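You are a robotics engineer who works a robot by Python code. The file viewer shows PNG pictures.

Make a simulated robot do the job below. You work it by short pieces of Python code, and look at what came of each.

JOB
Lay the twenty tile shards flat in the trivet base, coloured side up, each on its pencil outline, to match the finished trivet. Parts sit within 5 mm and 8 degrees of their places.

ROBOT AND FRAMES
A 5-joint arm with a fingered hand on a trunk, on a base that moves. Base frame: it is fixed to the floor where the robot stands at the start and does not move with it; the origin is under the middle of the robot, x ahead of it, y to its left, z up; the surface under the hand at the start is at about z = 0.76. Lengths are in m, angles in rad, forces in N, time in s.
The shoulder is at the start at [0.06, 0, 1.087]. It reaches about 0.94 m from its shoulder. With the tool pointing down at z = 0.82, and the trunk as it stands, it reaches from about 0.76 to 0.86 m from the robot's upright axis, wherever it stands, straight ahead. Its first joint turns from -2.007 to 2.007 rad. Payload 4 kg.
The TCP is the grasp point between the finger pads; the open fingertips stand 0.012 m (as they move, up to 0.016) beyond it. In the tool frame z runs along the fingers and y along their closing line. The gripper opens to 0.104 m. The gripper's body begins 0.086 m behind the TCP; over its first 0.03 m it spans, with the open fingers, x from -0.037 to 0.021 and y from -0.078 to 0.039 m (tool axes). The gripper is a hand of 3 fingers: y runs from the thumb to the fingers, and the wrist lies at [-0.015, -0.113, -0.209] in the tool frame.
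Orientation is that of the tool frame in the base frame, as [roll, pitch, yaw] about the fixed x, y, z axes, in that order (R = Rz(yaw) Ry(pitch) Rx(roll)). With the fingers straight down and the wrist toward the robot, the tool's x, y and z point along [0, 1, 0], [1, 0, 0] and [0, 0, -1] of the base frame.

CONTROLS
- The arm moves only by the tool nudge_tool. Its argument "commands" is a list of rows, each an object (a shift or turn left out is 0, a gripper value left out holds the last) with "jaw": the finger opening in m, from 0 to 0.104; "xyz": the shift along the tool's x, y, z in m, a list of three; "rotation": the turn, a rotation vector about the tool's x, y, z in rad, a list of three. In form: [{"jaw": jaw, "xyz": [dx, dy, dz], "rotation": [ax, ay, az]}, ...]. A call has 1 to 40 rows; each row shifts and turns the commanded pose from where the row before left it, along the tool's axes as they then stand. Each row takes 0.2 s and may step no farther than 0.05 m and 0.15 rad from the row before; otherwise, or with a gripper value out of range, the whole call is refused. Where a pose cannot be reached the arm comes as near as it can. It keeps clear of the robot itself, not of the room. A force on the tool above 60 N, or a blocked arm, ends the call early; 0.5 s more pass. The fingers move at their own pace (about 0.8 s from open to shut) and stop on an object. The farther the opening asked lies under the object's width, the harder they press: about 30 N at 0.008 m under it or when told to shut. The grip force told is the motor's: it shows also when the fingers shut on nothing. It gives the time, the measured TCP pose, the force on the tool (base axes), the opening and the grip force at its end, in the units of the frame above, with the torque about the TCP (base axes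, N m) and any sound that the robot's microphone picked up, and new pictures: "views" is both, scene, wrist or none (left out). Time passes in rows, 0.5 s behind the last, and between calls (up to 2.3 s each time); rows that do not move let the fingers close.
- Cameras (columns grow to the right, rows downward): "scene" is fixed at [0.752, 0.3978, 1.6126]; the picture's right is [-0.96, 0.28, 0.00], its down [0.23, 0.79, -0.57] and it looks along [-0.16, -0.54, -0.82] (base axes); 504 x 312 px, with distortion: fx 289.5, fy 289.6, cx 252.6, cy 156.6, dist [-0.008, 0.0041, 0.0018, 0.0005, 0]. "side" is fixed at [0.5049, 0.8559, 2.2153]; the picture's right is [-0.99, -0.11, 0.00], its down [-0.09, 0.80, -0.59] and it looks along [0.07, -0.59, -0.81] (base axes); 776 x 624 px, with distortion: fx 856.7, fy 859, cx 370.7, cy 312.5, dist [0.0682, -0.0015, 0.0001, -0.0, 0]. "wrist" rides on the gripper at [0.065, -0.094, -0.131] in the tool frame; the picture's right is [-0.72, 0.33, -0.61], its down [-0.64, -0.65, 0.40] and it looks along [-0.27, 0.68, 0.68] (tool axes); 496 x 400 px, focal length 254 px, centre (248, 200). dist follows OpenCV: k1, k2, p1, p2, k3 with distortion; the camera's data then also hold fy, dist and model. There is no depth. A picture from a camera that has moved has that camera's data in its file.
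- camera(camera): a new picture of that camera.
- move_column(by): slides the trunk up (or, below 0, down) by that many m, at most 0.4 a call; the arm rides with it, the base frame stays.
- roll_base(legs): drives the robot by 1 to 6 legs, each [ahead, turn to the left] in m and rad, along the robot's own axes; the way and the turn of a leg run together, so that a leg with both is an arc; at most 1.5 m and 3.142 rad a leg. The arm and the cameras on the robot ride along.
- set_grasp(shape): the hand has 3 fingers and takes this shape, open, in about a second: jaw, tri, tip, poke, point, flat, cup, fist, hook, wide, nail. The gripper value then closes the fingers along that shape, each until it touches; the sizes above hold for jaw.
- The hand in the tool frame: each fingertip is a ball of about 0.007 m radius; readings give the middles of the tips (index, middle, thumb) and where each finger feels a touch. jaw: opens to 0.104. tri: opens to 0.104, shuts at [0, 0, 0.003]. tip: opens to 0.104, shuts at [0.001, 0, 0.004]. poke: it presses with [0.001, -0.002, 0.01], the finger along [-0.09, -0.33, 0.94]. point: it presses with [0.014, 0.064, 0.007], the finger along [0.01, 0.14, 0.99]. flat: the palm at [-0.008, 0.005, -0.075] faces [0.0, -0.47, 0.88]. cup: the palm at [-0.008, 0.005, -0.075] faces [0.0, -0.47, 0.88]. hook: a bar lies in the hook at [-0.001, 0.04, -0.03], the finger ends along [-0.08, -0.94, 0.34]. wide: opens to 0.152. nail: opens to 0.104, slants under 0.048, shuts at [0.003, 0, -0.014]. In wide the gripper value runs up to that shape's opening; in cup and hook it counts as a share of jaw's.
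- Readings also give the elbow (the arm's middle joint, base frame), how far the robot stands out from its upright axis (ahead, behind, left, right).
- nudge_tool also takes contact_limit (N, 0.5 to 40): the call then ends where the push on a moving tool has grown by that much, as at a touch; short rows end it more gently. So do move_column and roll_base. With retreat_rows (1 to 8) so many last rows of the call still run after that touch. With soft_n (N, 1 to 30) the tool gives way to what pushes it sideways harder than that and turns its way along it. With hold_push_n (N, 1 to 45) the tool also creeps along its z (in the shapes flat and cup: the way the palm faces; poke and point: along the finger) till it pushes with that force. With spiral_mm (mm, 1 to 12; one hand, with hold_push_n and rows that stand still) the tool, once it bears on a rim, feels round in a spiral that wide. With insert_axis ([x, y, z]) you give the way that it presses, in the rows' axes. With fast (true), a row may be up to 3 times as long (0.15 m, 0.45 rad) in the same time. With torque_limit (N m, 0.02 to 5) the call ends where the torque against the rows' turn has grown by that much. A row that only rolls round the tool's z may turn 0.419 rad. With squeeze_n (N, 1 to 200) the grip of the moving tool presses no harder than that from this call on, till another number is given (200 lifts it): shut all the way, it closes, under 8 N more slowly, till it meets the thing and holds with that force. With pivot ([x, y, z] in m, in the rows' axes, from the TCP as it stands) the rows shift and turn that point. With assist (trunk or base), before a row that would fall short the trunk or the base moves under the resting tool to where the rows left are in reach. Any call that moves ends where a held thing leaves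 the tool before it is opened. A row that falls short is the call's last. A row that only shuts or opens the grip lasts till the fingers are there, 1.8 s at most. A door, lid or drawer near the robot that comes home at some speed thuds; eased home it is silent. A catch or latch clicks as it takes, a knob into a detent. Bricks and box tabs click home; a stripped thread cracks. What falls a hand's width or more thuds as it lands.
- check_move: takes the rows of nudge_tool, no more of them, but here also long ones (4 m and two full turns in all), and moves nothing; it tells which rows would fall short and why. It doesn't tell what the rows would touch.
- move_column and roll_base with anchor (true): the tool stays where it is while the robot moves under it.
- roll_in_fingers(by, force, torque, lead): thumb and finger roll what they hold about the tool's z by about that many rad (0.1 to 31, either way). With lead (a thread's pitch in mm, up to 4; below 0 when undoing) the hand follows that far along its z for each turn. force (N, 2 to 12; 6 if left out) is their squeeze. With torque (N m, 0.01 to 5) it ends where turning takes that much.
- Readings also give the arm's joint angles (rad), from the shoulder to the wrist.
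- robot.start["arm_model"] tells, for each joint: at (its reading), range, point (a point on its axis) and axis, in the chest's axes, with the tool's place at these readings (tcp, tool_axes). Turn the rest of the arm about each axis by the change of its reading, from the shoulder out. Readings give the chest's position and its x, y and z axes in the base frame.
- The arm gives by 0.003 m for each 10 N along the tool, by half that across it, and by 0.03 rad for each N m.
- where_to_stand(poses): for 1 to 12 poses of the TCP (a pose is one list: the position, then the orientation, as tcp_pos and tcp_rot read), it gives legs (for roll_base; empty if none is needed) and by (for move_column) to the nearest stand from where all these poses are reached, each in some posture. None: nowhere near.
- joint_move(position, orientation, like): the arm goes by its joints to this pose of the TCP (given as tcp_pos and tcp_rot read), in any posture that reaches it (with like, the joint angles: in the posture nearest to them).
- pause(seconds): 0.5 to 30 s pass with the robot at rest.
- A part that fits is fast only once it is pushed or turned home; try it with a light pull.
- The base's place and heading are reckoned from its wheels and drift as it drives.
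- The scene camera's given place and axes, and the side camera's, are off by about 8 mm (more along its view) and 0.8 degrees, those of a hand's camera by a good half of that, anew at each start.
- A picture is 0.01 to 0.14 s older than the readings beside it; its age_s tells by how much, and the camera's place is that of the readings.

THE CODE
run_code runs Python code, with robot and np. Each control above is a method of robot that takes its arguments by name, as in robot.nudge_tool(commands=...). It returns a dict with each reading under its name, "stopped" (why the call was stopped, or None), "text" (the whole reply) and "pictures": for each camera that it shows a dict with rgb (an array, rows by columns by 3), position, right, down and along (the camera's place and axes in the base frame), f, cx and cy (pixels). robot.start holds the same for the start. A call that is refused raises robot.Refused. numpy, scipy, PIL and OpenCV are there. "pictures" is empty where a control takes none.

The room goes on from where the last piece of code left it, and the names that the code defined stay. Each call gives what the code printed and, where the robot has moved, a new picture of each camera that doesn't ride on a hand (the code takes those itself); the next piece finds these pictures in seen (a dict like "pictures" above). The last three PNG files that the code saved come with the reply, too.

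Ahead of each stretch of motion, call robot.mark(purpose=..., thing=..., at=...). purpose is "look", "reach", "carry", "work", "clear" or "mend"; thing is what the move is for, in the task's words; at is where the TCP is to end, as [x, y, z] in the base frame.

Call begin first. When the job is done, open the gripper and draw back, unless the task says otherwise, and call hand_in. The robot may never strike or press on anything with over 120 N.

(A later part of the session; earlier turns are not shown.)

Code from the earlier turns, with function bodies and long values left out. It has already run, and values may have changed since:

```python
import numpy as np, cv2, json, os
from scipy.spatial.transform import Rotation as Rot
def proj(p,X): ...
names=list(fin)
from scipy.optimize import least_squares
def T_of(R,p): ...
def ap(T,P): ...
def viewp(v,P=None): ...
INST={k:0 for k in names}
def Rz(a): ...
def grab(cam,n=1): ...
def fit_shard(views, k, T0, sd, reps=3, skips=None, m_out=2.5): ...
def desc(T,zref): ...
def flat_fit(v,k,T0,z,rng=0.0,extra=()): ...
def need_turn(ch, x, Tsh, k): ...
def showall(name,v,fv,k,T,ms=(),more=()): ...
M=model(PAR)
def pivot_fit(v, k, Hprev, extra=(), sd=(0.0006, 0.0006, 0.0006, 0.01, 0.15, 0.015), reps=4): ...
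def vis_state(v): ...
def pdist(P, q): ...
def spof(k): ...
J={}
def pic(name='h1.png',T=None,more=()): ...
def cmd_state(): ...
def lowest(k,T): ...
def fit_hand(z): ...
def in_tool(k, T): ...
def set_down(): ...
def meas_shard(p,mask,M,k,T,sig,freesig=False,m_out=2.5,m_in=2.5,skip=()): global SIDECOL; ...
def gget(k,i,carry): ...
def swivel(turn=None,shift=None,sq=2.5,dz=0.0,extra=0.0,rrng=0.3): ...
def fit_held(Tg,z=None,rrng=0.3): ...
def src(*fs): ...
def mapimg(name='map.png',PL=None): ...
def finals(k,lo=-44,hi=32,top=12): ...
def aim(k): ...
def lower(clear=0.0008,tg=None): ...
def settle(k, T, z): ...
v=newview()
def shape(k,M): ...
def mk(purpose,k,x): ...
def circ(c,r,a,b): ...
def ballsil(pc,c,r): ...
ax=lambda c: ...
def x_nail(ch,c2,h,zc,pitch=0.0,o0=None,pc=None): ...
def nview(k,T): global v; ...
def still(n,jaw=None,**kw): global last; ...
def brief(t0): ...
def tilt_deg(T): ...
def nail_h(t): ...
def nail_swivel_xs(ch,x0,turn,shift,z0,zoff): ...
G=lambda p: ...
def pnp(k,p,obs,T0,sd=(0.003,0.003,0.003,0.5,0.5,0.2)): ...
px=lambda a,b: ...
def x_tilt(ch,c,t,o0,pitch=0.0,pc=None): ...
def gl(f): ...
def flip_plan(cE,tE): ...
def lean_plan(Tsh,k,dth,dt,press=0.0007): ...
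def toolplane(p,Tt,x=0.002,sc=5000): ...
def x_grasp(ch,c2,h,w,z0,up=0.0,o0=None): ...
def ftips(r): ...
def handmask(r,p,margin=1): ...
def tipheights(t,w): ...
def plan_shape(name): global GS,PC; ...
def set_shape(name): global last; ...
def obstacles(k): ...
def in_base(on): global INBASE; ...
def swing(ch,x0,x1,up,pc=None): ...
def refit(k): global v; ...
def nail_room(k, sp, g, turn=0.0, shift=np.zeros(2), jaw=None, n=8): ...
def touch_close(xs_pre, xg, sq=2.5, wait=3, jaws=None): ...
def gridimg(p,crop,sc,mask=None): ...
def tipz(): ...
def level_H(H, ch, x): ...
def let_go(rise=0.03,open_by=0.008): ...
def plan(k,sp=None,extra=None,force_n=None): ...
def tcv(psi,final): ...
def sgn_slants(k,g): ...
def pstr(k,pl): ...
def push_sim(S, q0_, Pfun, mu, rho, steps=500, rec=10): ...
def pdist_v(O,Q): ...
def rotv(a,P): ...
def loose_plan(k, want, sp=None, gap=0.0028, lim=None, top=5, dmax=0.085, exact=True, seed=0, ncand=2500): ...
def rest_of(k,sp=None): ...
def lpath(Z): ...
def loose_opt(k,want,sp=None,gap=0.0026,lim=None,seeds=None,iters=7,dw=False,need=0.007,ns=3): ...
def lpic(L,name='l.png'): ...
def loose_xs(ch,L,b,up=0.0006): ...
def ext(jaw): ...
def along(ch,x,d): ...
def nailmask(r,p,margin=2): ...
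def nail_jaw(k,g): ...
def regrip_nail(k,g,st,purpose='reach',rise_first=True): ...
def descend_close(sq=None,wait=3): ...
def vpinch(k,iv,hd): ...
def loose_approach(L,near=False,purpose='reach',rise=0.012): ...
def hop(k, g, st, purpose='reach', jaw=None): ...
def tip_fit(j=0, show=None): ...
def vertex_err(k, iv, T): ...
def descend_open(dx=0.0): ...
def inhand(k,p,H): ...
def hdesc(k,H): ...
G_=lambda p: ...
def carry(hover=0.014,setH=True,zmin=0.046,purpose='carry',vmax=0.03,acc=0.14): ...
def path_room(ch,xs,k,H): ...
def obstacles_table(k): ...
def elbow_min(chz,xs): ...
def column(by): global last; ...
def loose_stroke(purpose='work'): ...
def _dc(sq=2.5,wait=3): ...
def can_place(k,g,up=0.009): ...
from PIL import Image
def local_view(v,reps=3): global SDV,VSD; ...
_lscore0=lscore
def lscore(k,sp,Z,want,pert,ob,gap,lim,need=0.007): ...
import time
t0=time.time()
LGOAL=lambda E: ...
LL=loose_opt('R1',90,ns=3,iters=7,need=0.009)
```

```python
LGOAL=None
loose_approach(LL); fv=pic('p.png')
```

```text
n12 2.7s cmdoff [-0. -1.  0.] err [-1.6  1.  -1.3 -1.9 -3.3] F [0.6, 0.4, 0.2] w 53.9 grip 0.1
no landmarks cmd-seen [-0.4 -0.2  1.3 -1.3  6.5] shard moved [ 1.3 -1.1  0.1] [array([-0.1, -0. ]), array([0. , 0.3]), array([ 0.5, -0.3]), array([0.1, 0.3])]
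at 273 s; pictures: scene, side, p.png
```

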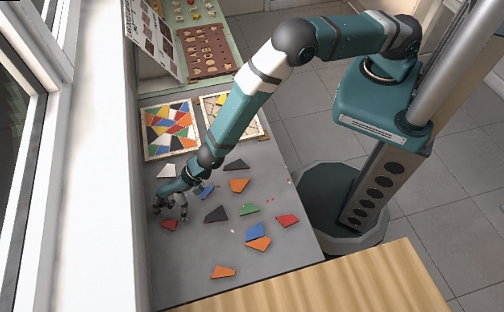

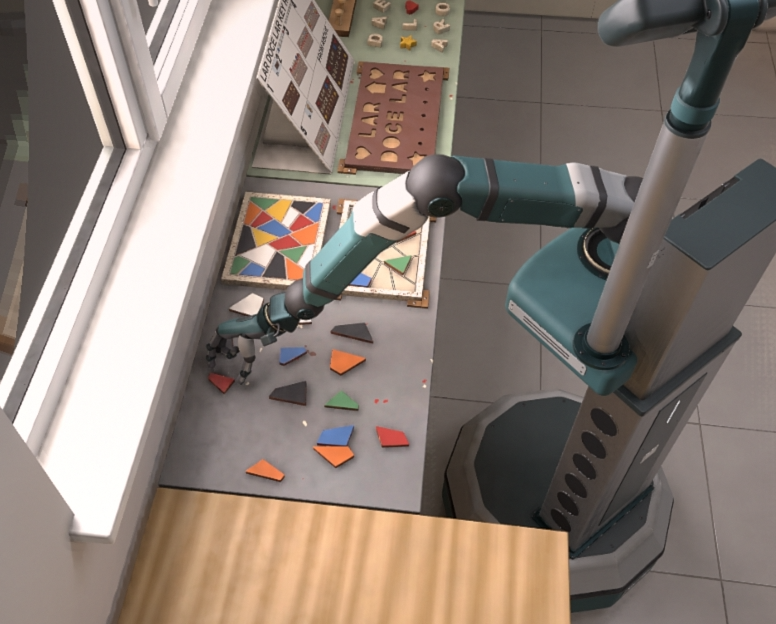

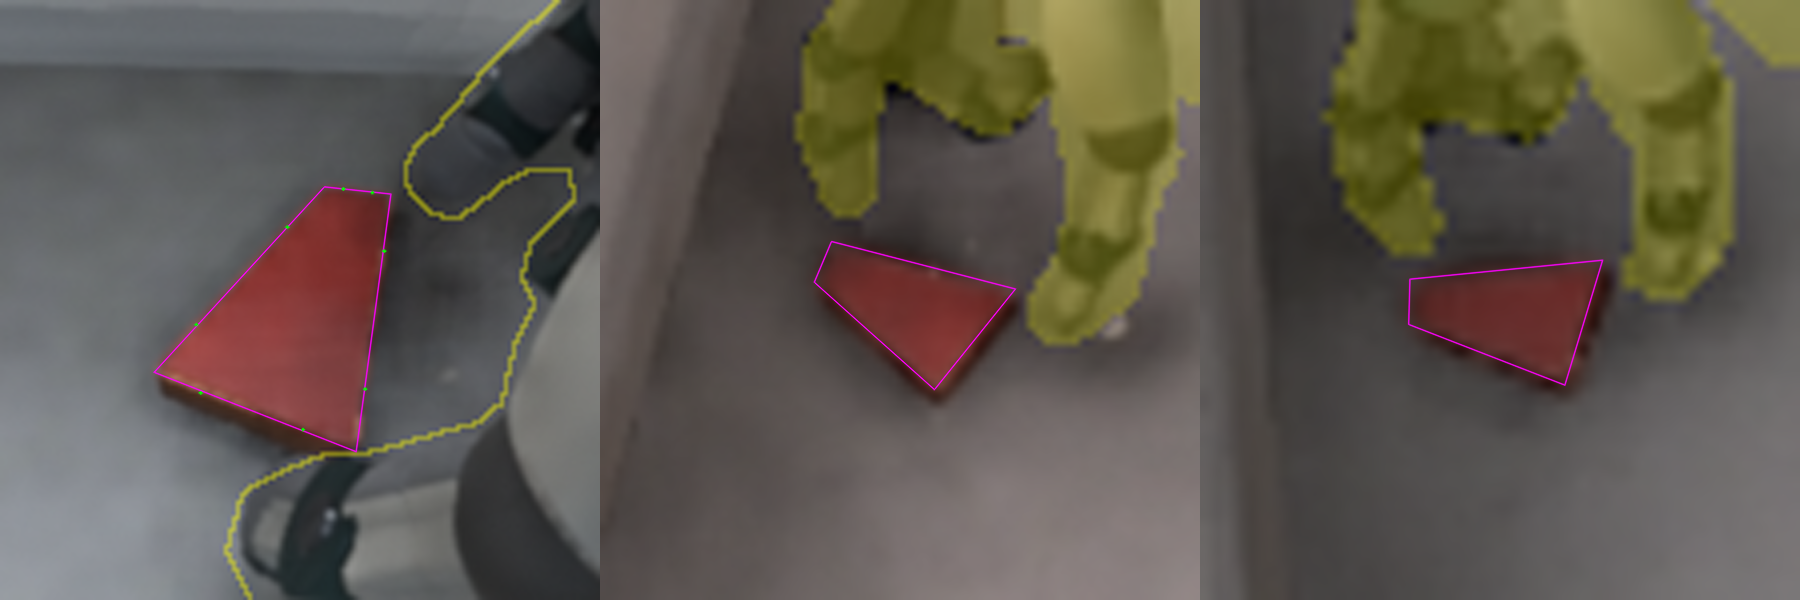

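```python
loose_stroke(); fv=pic('p.png')
```

```text
n20 4.5s cmdoff [-0. -0.  0.] err [ 0.3 -1.   0.4  4.  -2. ] F [-0.2, -0.5, 0.5] w 54.3 grip 0.0
no landmarks balls [8.4 9.5] cmd-seen [ 0.4  1.5  1.1 -3.7  3.9]
expect xy [874.8  41.8] top 8.0 yaw 10.7 tilt(0.0,0.0)
found  xy [869.5  44.4] top 8.0 yaw 13.5 tilt(0.0,-0.0) [array([ 0., -0.]), array([-0., -0.]), array([-0.1,  0. ])]
rest 30.9
at 277 s; pictures: scene, side, p.png
```

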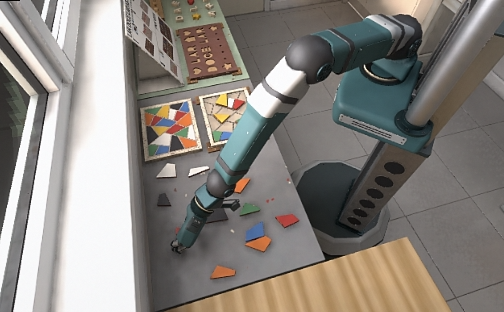

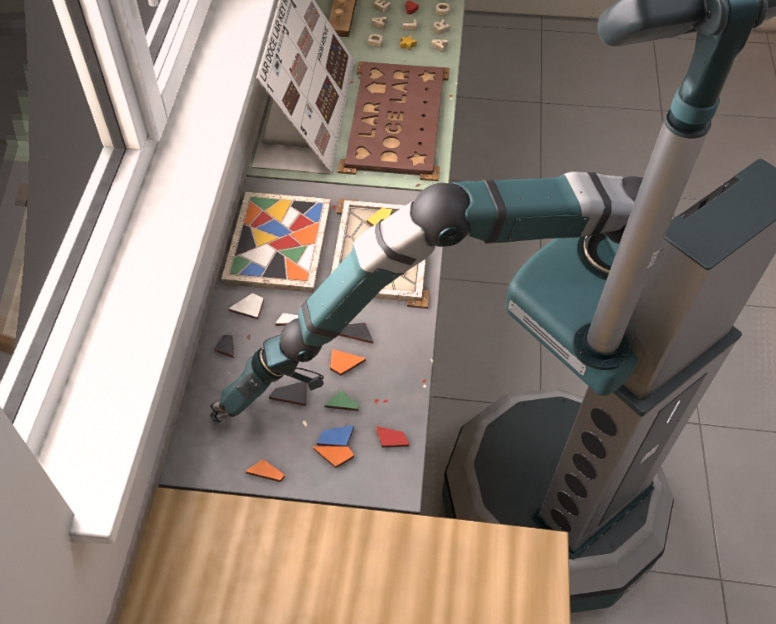

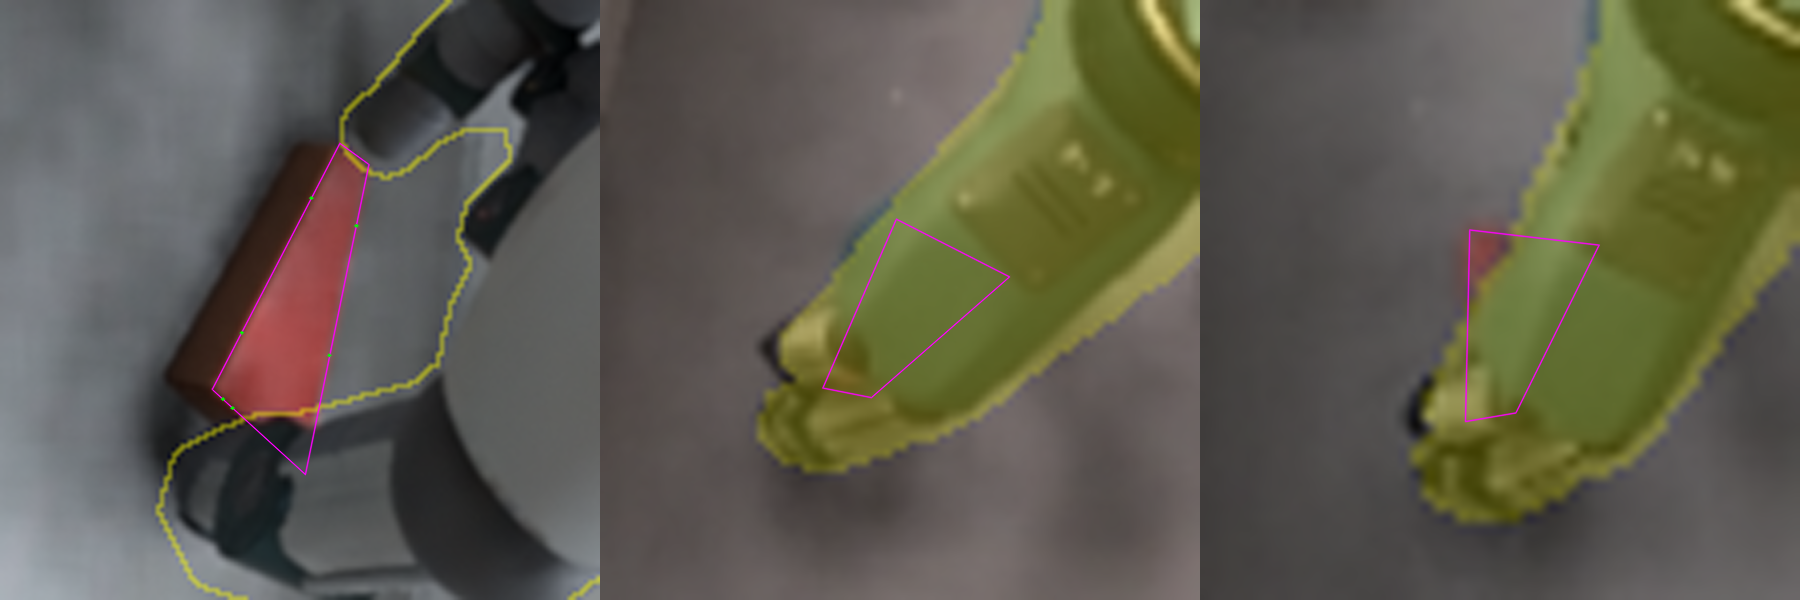

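```python
g=gget('R1',164,True)
regrip_nail('R1',g,dict(a=0,b=rest_of('R1'),final=True)); fv=pic('p.png')
```

```text
regrip slant [-19.   8.] w 25 off -0.1 corner 20.2 jaw 33 psi -37 nail room 31.2
  n2 0.6s cmdoff [ 0. -0.  0.] err [-0.6 -1.1 -0.7  2.9 -0.5] F [-0.8, 1.2, 0.1] w 54.3 grip 0.1
  shape nail 0.9s w 90 None
  n14 4.9s cmdoff [0. 0. 0.] err [ 1.3  0.   0.8  1.4 -0. ] F [-0.2, -0.6, -0.7] w 32.8 grip 0.1
no landmarks cmd-seen [ 0.5 -1.7  0.8 -3.5 -0.2] shard moved [ 0.2 -0.5  0.3] [array([-0.2,  0.1]), array([ 0.5, -0.2]), array([-0. ,  0.1])]
at 284 s; pictures: scene, side, p.png
```

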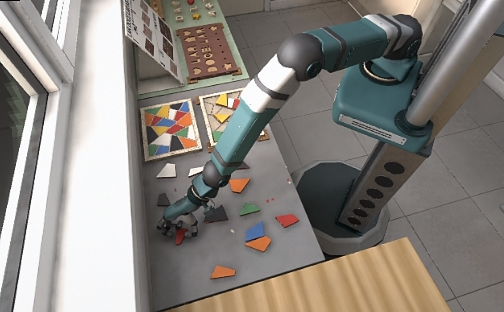

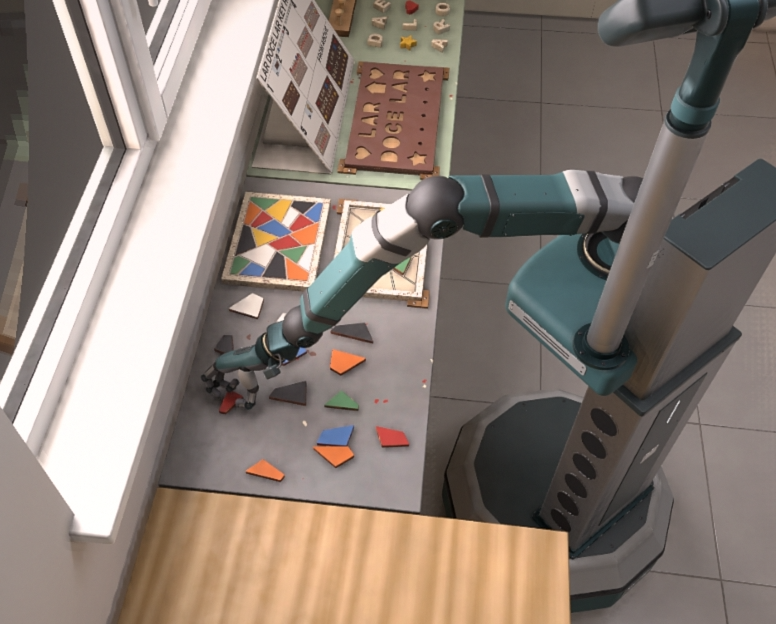

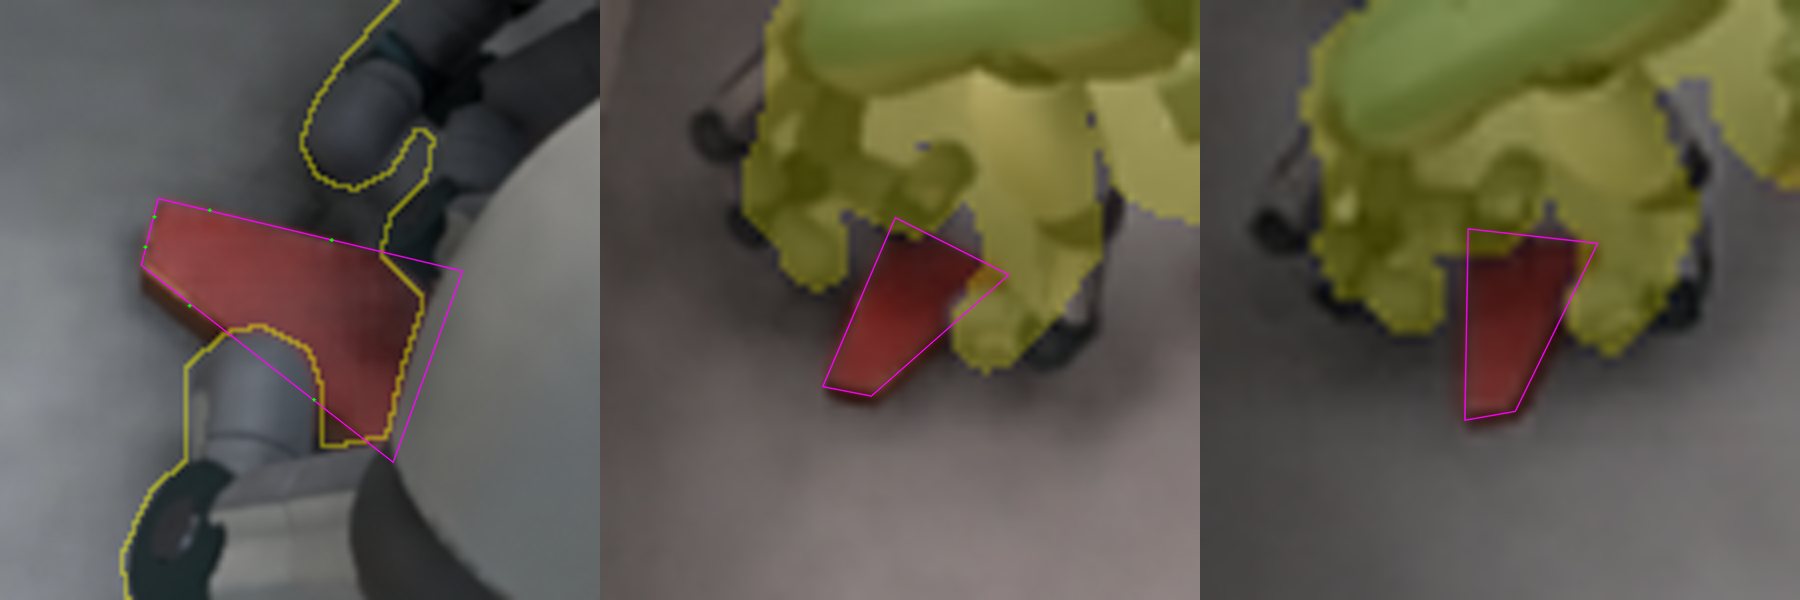

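```python
descend_close(); fv=pic('p.png'); print('need',np.degrees(need_turn(cmd_state()[0],vis_state(v)[1],J['T'],'R1')))
```

```text
n10 3.3s cmdoff [ 0.  0. -0.] err [-0.6  1.4  1.8 -2.3  6.9] F [-0.5, 0.1, 1.3] w 20.8 grip 4.4
   >> mean force: [-0.11, -0.5, 0.32]
   >> touch: [[0.0003, 0.0123, -0.0134], -, [-0.0003, -0.0149, -0.015]]
   >> a touch in row 6; it went on from row 7
no landmarks cmd-plan [ 0.1  0.1 -0.3  0.4  0.1] cmd-seen [ 0.4 -2.1  1.4  0.5 -5.4] balls [7.  7.5]
was xy [869.7  44. ] top 8.0 yaw 13.8 tilt(0.0,0.0)
now xy [869.6  43.8] top 8.0 yaw 16.8 tilt(-0.0,0.0) [array([-0.3,  0.1]), array([ 0.5, -0. ]), array([0. , 0.2])] slant [ 13. -14.] off 1.3 w 24.5
need 28.1358111895457
at 287 s; pictures: scene, side, p.png
```

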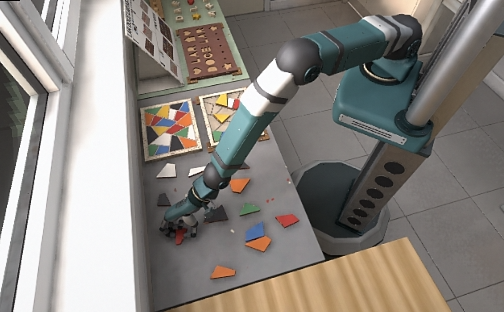

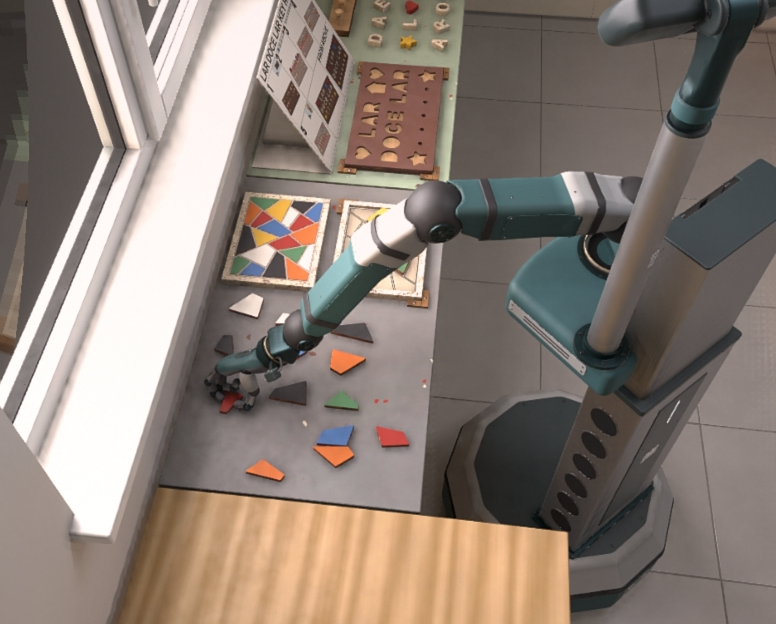

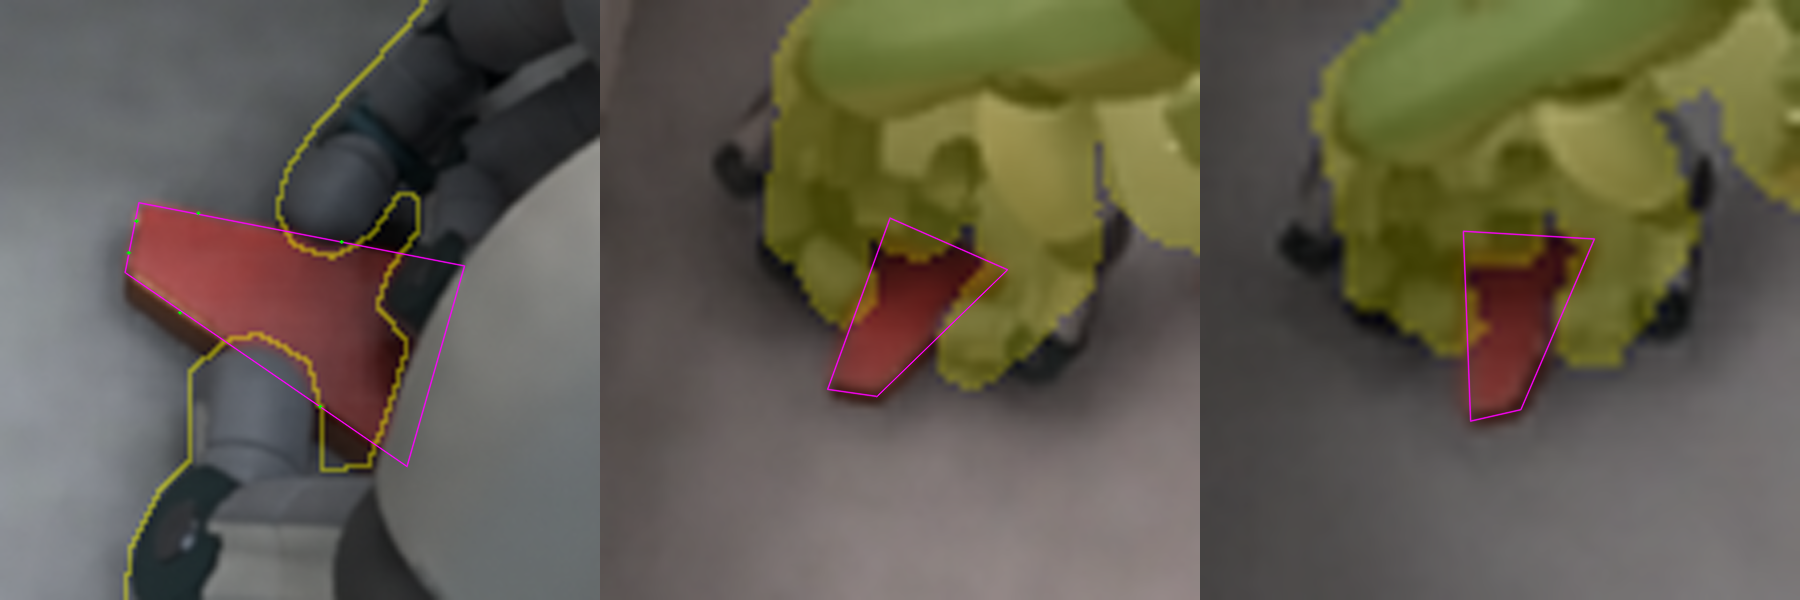

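```python
J['st']=dict(a=0,b=28.1,final=True)
swivel(sq=4,shift=np.array([-0.004,0.0])); fv=pic('p.png'); print(in_tool('R1',J['T']))
```

```text
turn 27.9 shift [-0.004  0.   ] psi end -9
  n7 1.7s cmdoff [ 0.  0. -0.] err [ 0.5 -0.5  0.8 -0.8  1.3] F [-0.1, -0.8, 0.9] w 20.8 grip 3.9
   >> touch: [[0.0, 0.0118, -0.0105], -, [-0.0001, -0.0131, -0.0119]]
n2 mad 0.17 corr [-0.4 -0.1  0.3  0.2 -1.5 -0.4] sd 1.73 balls [6.2 6.8] cmd-seen [ 0.3 -0.4  0.8 -2.3  0.9]
expect xy [866.9  43.8] top 8.0 yaw 44.7 tilt(-0.0,-0.0)
free   xy [866.8  41.8] top 9.1 yaw 34.9 tilt(-0.1,9.4) [array([-0.4,  0.4]), array([ 0.2, -0.1]), array([-0.4,  0.7])]
flat   xy [867.4  43. ] top 8.0 yaw 41.8 tilt(0.0,0.0) [array([-0.7,  1.5]), array([-0. , -0.2]), array([-1.3, -0.1])] slant [  8. -19.] off 0.3 w 25.1
still needs 2.9
slant [  8. -19.] off 0.3 w 25.1
at 289 s; pictures: scene, side, p.png
```

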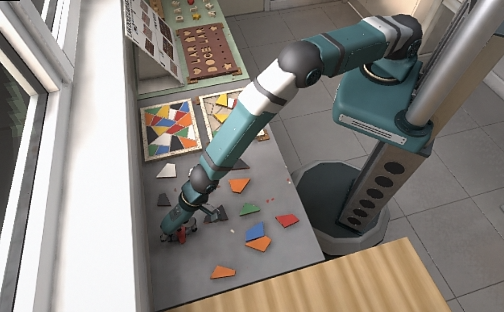

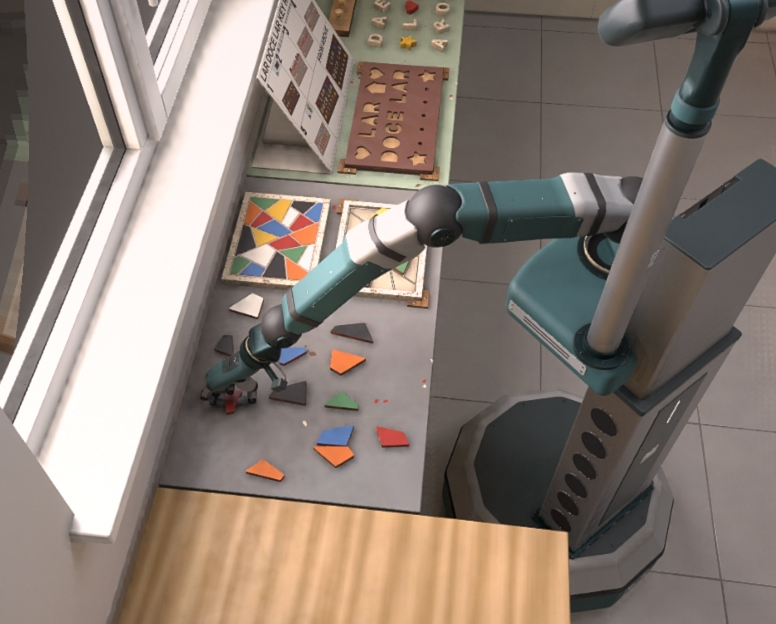

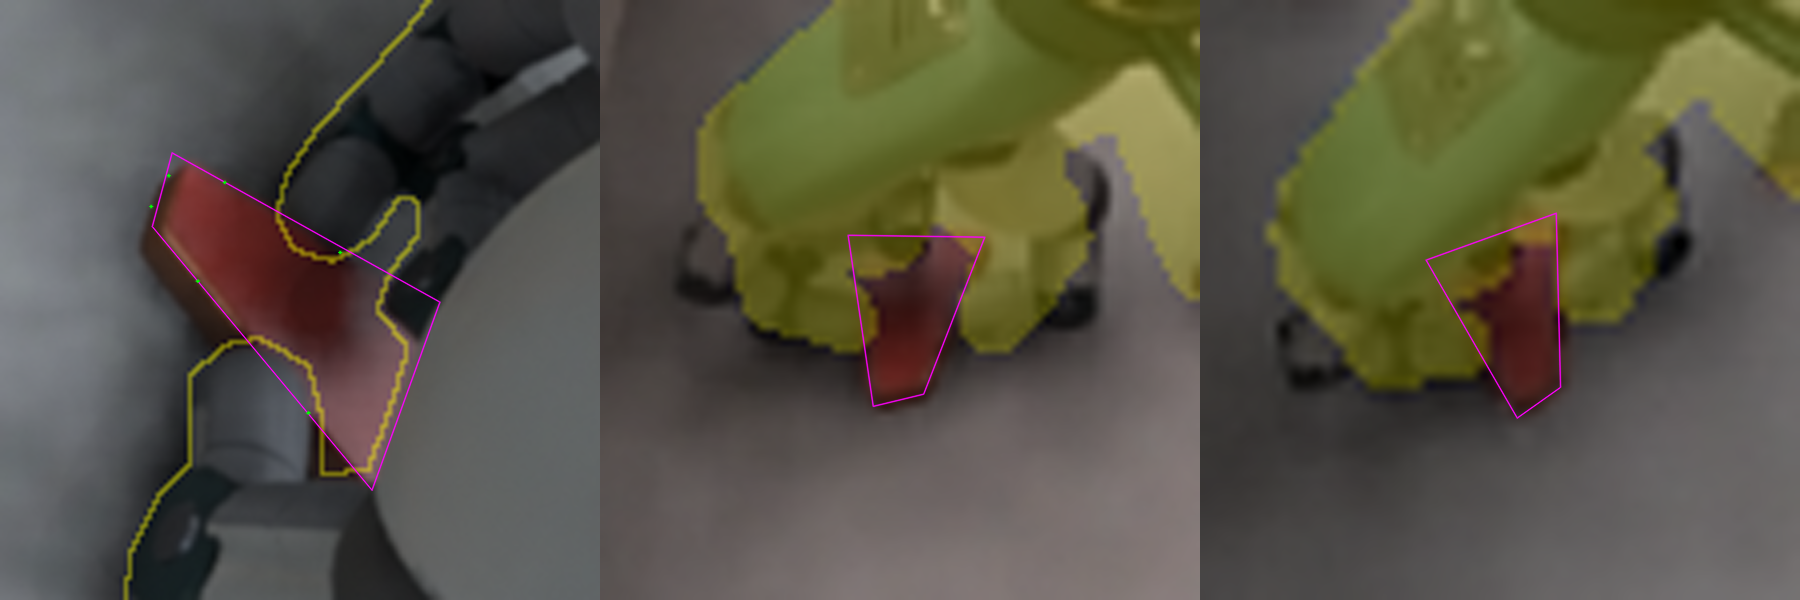

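```python
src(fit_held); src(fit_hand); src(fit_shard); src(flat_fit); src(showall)
p0=grab('wrist',6); im=p0['rgb'].astype(np.float32)
c=np.clip((im[180:360,150:330]/255)**0.6*255,0,255).astype(np.uint8)
Image.fromarray(c).resize((1080,1080),Image.BICUBIC).save('w.png')
```

```text
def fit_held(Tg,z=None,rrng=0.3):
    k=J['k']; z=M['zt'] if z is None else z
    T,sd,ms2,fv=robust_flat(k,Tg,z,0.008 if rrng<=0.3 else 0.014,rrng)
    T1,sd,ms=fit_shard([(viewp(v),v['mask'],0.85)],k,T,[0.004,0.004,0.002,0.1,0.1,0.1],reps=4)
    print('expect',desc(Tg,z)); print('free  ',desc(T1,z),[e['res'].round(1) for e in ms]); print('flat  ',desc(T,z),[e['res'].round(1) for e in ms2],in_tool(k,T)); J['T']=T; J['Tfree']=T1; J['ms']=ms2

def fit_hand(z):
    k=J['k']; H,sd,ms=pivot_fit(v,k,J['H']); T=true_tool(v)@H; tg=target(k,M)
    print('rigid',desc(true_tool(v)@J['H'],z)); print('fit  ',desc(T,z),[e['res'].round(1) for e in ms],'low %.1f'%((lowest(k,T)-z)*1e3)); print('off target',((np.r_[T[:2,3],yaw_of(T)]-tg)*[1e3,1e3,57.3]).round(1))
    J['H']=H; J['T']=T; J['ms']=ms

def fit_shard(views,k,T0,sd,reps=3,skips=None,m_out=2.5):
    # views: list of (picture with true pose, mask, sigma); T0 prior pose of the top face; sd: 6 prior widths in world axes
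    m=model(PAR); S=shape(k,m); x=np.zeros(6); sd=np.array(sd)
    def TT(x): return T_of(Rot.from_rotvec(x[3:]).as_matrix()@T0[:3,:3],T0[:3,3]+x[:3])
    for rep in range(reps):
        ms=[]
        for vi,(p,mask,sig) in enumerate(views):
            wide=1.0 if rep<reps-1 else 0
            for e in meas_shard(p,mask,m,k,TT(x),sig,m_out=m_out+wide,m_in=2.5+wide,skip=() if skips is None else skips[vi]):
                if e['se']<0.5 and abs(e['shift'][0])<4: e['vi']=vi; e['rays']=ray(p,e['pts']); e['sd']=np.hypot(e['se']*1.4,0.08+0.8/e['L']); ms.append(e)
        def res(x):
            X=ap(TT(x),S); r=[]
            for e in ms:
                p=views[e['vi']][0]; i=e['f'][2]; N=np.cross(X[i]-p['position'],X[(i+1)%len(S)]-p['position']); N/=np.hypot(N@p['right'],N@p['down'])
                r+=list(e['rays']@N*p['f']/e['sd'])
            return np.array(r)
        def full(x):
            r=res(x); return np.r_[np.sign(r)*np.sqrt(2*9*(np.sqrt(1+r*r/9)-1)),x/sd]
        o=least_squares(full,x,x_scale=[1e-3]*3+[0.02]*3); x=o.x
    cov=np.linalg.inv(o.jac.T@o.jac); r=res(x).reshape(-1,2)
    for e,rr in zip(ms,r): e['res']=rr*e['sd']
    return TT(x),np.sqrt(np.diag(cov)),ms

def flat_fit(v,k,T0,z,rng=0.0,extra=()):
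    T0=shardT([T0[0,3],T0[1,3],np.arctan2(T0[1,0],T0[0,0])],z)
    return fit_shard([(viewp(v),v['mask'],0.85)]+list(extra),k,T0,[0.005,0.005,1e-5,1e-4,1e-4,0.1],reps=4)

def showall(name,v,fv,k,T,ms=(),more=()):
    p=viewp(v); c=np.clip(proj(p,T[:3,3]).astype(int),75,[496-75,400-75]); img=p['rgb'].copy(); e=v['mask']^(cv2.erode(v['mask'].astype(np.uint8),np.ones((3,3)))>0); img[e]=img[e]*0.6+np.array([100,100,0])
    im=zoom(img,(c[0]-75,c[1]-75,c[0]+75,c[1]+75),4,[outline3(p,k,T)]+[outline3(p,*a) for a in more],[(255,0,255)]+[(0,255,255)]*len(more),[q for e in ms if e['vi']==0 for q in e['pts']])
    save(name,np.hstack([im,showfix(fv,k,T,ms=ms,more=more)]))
at 289 s; pictures: w.png
```

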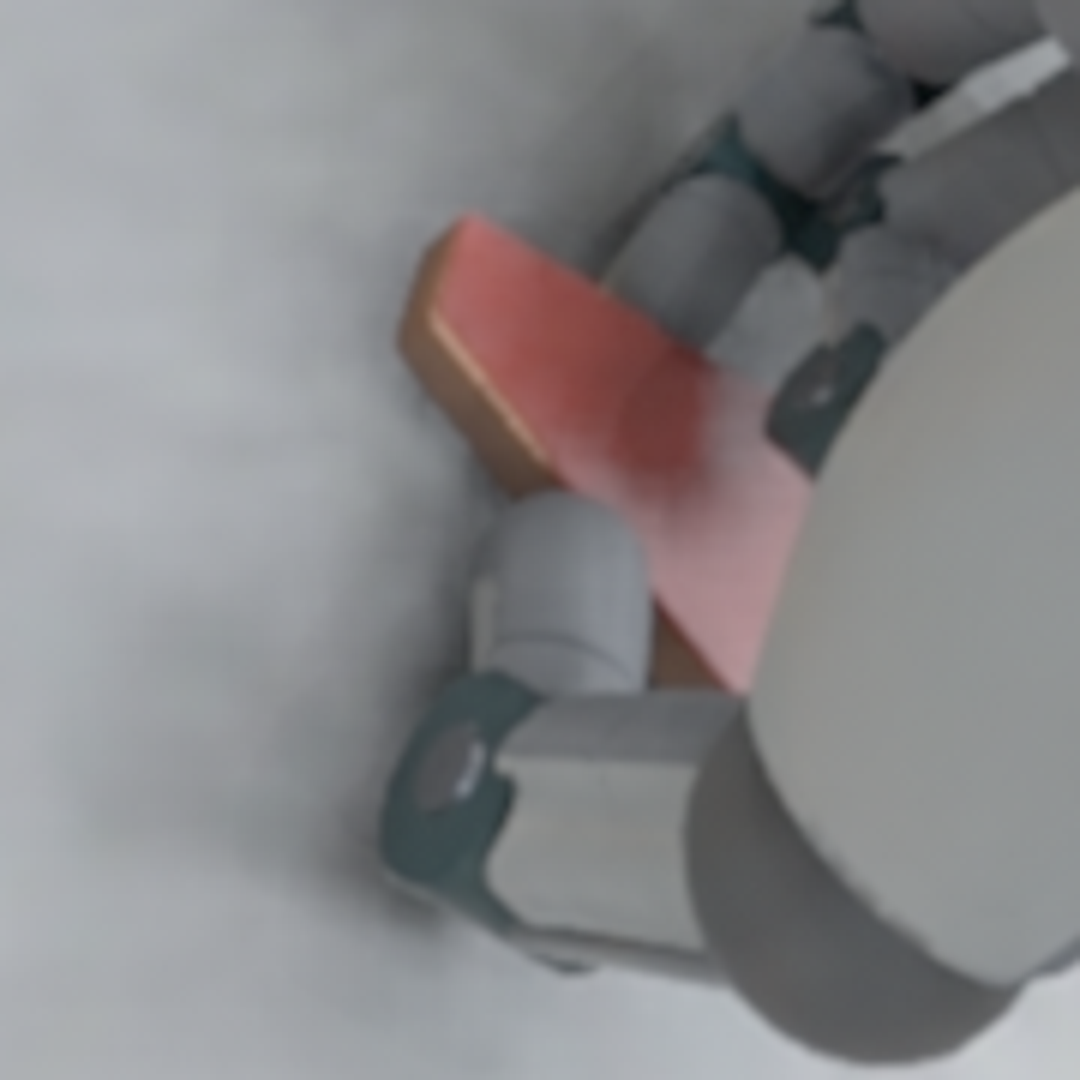

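```python
def manual_fit(k,T0,pts,sd,org=(150,180),sc=6):
    # pts: list of (kind,(u,v)) in the enlarged crop; corners and edge points go to the nearest corner or edge of the guess
    p=viewp(v); S=shape(k,M); sd=np.array(sd); n=len(S)
    TT=lambda x:T_of(Rot.from_rotvec(x[3:]).as_matrix()@T0[:3,:3],T0[:3,3]+x[:3])
    U0=proj(p,ap(T0,S)); it=[]
    for kind,u in pts:
        u=(np.array(u)+0.5)/sc-0.5+org
        if kind=='c': it.append(('c',np.linalg.norm(U0-u,axis=1).argmin(),u))
        else: it.append(('e',int(np.argmin([pdist(np.array([U0[i],U0[(i+1)%n],U0[i]+1e-6]),u) if False else np.linalg.norm(U0[i]+np.clip((u-U0[i])@(U0[(i+1)%n]-U0[i])/np.sum((U0[(i+1)%n]-U0[i])**2),0,1)*(U0[(i+1)%n]-U0[i])-u) for i in range(n)])),u))
    def res(x):
        U=proj(p,ap(TT(x),S)); r=[]
        for kind,i,u in it:
            if kind=='c': r+=list(U[i]-u)
            else: d=U[(i+1)%n]-U[i]; r.append((d[0]*(u-U[i])[1]-d[1]*(u-U[i])[0])/np.linalg.norm(d))
        return np.array(r)
    o=least_squares(lambda x:np.r_[res(x)/0.5,x/sd],np.zeros(6),x_scale=[1e-3]*3+[0.02]*3); print('manual',res(o.x).round(1)); return TT(o.x)
pts=[('c',(468,211)),('c',(433,314)),('e',(550,463)),('e',(738,692)),('e',(620,298)),('e',(765,395))]
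for sd_ in ([0.005,0.005,1e-5,1e-4,1e-4,0.1],[0.003,0.003,0.001,0.1,0.1,0.1]):
    T=manual_fit('R1',J['Tg'],pts,sd_); print(desc(T,M['zt']),'low %.1f'%((lowest('R1',T)-M['zt'])*1e3),in_tool('R1',T))
fv=pic('p.png',T); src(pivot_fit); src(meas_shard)
```

```text
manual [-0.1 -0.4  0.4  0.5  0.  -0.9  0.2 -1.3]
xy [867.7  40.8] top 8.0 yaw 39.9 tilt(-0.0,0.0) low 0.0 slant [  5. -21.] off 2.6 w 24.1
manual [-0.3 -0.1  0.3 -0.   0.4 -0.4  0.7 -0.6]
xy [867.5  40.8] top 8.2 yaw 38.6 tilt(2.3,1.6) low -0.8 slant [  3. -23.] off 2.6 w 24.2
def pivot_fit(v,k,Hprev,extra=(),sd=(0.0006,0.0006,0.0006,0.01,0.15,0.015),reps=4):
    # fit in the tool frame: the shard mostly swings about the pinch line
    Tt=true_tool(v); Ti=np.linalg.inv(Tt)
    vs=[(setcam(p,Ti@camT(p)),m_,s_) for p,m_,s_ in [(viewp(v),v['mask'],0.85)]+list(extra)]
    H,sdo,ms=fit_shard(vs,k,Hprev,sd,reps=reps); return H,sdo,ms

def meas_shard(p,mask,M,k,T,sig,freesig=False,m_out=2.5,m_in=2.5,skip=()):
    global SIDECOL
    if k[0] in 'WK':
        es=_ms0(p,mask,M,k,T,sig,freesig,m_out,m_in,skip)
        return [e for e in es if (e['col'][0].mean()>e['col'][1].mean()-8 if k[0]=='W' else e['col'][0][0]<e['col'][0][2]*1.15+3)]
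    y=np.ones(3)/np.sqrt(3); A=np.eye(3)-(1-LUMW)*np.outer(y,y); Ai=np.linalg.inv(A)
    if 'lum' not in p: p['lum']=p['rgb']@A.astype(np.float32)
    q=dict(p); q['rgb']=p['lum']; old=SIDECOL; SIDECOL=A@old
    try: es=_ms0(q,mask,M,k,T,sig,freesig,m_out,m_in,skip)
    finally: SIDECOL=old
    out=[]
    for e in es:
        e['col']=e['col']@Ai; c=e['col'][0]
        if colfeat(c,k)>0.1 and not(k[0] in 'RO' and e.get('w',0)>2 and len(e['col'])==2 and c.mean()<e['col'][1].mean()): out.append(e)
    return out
at 289 s; pictures: p.png
```

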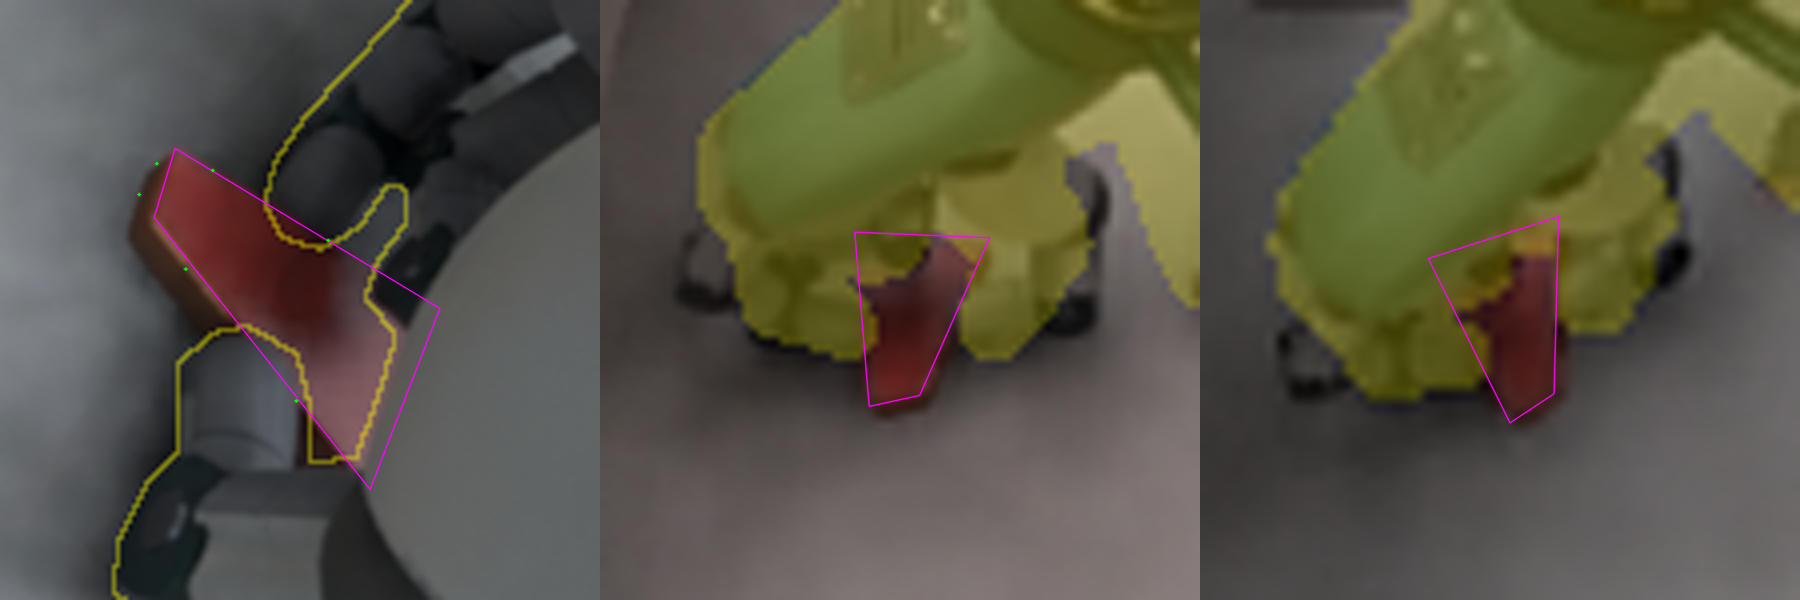

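```python
T=manual_fit('R1',J['Tg'],pts,[0.005,0.005,1e-5,1e-4,1e-4,0.1]); T[:3,:3]=Rz(0.012)@T[:3,:3]; J['T']=T
print('need',np.degrees(need_turn(cmd_state()[0],vis_state(v)[1],J['T'],'R1')))
carry(hover=0.015); fv=pic('p.png')
```

```text
manual [-0.1 -0.4  0.4  0.5  0.  -0.9  0.2 -1.3]
need 3.861734636390444
plan xy [ 665.5 -417.1] top 23.0 yaw 0.2 tilt(0.0,0.0)
least room under the shard on the way 7.7
  n26 5.7s cmdoff [ 0.  0. -0.] err [-0.   0.1  0.4 -2.7  4.7] F [-0.1, 0.5, -0.7] w 20.4 grip 3.5
   >> touch: [[0.0008, 0.0115, -0.0131], -, [-0.0006, -0.0133, -0.013]]
n44 mad 0.25 corr [ 0.1  0.5  1.   1.1 -3.5  1.1] sd 0.08 cmd-seen [ 0.7 -0.6  1.5  1.5 -0.2]
rigid xy [ 665.2 -415.8] top 22.9 yaw 0.4 tilt(-0.1,-0.1)
fit   xy [ 665.  -415.9] top 22.5 yaw -0.7 tilt(3.8,4.6) [array([-0.4,  0.7]), array([-0.2, -0.1]), array([-0.1, -0. ])] low 11.4
off target [-0.4  1.2 -0.8]
gaps {'Y2': np.float64(3.6), 'Y1': np.float64(3.1)}
at 294 s; pictures: scene, side, p.png
```

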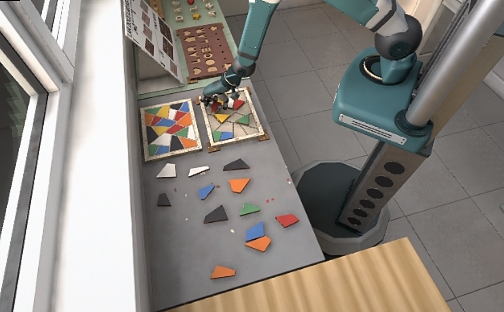

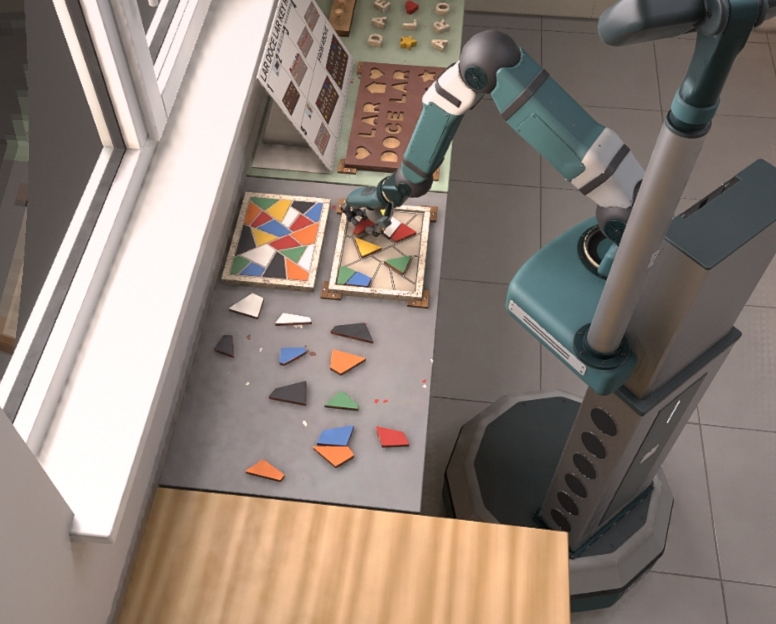

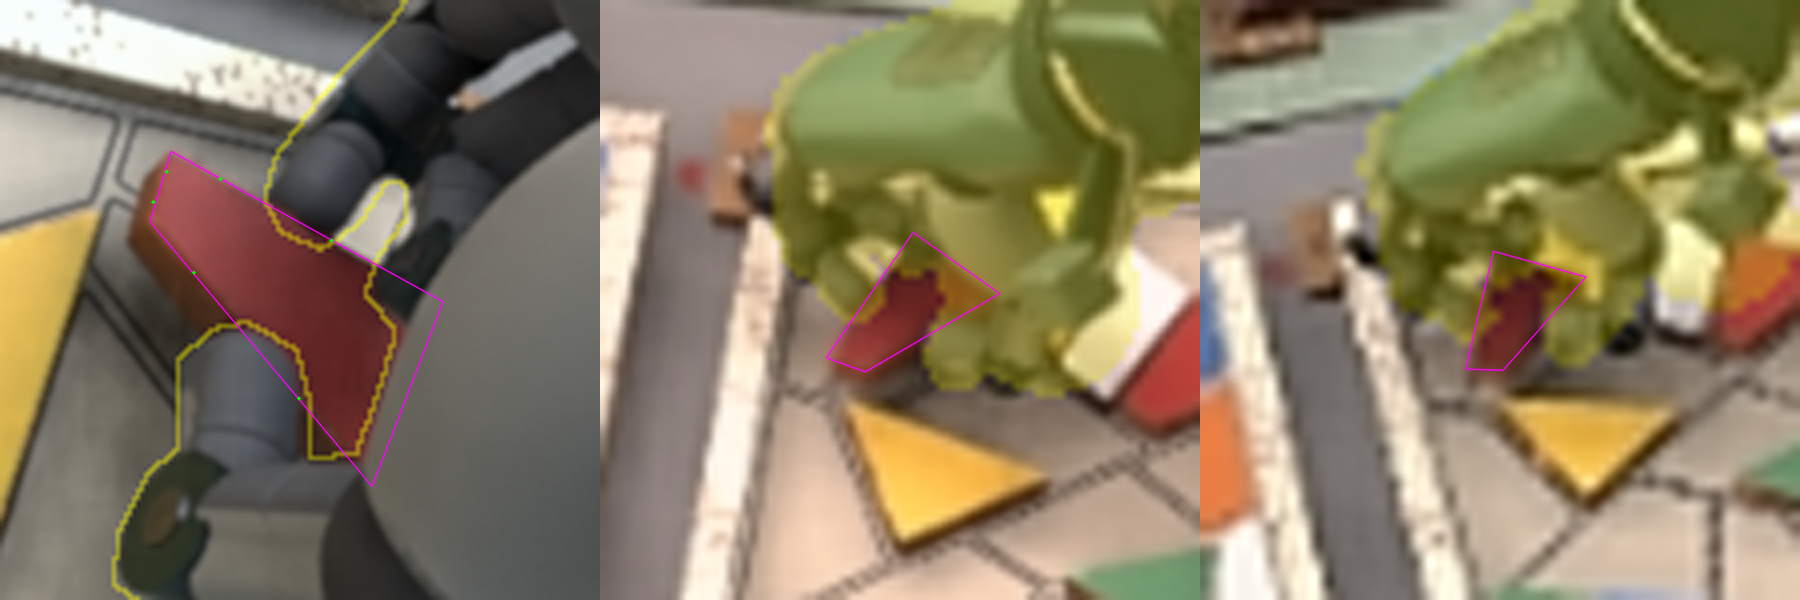

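```python
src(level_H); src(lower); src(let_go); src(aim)
set_down(); fv=pic('p.png')
```

```text
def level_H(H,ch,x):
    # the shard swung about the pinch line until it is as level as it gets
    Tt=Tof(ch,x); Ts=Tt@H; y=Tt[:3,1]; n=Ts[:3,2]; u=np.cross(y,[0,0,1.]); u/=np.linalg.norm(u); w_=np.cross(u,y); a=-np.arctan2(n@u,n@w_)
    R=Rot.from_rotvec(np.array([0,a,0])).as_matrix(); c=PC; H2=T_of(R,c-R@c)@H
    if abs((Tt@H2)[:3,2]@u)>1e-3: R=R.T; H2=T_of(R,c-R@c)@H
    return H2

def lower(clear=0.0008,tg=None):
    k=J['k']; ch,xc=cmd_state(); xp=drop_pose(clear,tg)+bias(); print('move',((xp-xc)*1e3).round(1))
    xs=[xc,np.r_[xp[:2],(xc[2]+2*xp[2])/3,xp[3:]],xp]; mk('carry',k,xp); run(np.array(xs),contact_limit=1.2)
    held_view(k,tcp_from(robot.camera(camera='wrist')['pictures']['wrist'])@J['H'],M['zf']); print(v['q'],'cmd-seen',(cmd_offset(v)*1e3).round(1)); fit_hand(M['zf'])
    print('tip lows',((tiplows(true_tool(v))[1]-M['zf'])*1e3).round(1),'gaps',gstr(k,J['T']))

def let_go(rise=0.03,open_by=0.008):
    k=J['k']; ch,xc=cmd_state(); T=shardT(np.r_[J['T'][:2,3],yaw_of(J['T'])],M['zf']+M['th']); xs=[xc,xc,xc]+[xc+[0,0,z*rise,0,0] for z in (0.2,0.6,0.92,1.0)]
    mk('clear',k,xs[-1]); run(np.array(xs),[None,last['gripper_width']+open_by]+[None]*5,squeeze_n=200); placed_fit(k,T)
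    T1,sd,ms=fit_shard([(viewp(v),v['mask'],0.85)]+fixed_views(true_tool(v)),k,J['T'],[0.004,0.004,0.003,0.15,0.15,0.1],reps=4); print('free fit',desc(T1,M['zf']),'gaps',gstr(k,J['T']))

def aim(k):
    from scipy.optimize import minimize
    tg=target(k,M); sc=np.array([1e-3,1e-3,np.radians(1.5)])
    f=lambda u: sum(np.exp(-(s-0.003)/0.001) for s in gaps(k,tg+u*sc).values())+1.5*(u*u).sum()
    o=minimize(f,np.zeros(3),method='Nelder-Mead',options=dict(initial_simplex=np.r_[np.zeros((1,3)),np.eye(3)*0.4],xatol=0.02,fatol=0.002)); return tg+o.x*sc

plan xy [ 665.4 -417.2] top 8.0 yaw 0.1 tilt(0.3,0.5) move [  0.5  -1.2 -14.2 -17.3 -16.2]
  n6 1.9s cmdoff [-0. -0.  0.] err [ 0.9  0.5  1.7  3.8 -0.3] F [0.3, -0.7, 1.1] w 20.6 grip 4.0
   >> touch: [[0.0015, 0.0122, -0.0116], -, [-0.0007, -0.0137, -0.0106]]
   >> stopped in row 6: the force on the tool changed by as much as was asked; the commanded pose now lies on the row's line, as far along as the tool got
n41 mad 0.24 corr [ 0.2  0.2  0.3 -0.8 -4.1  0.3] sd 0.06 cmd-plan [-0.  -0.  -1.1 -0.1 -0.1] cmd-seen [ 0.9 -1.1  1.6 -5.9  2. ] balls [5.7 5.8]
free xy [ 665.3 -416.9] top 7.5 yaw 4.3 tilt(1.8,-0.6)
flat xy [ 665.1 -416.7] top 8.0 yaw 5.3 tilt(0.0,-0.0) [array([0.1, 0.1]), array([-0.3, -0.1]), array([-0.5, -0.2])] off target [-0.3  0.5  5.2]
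at 296 s; pictures: scene, side, p.png
```

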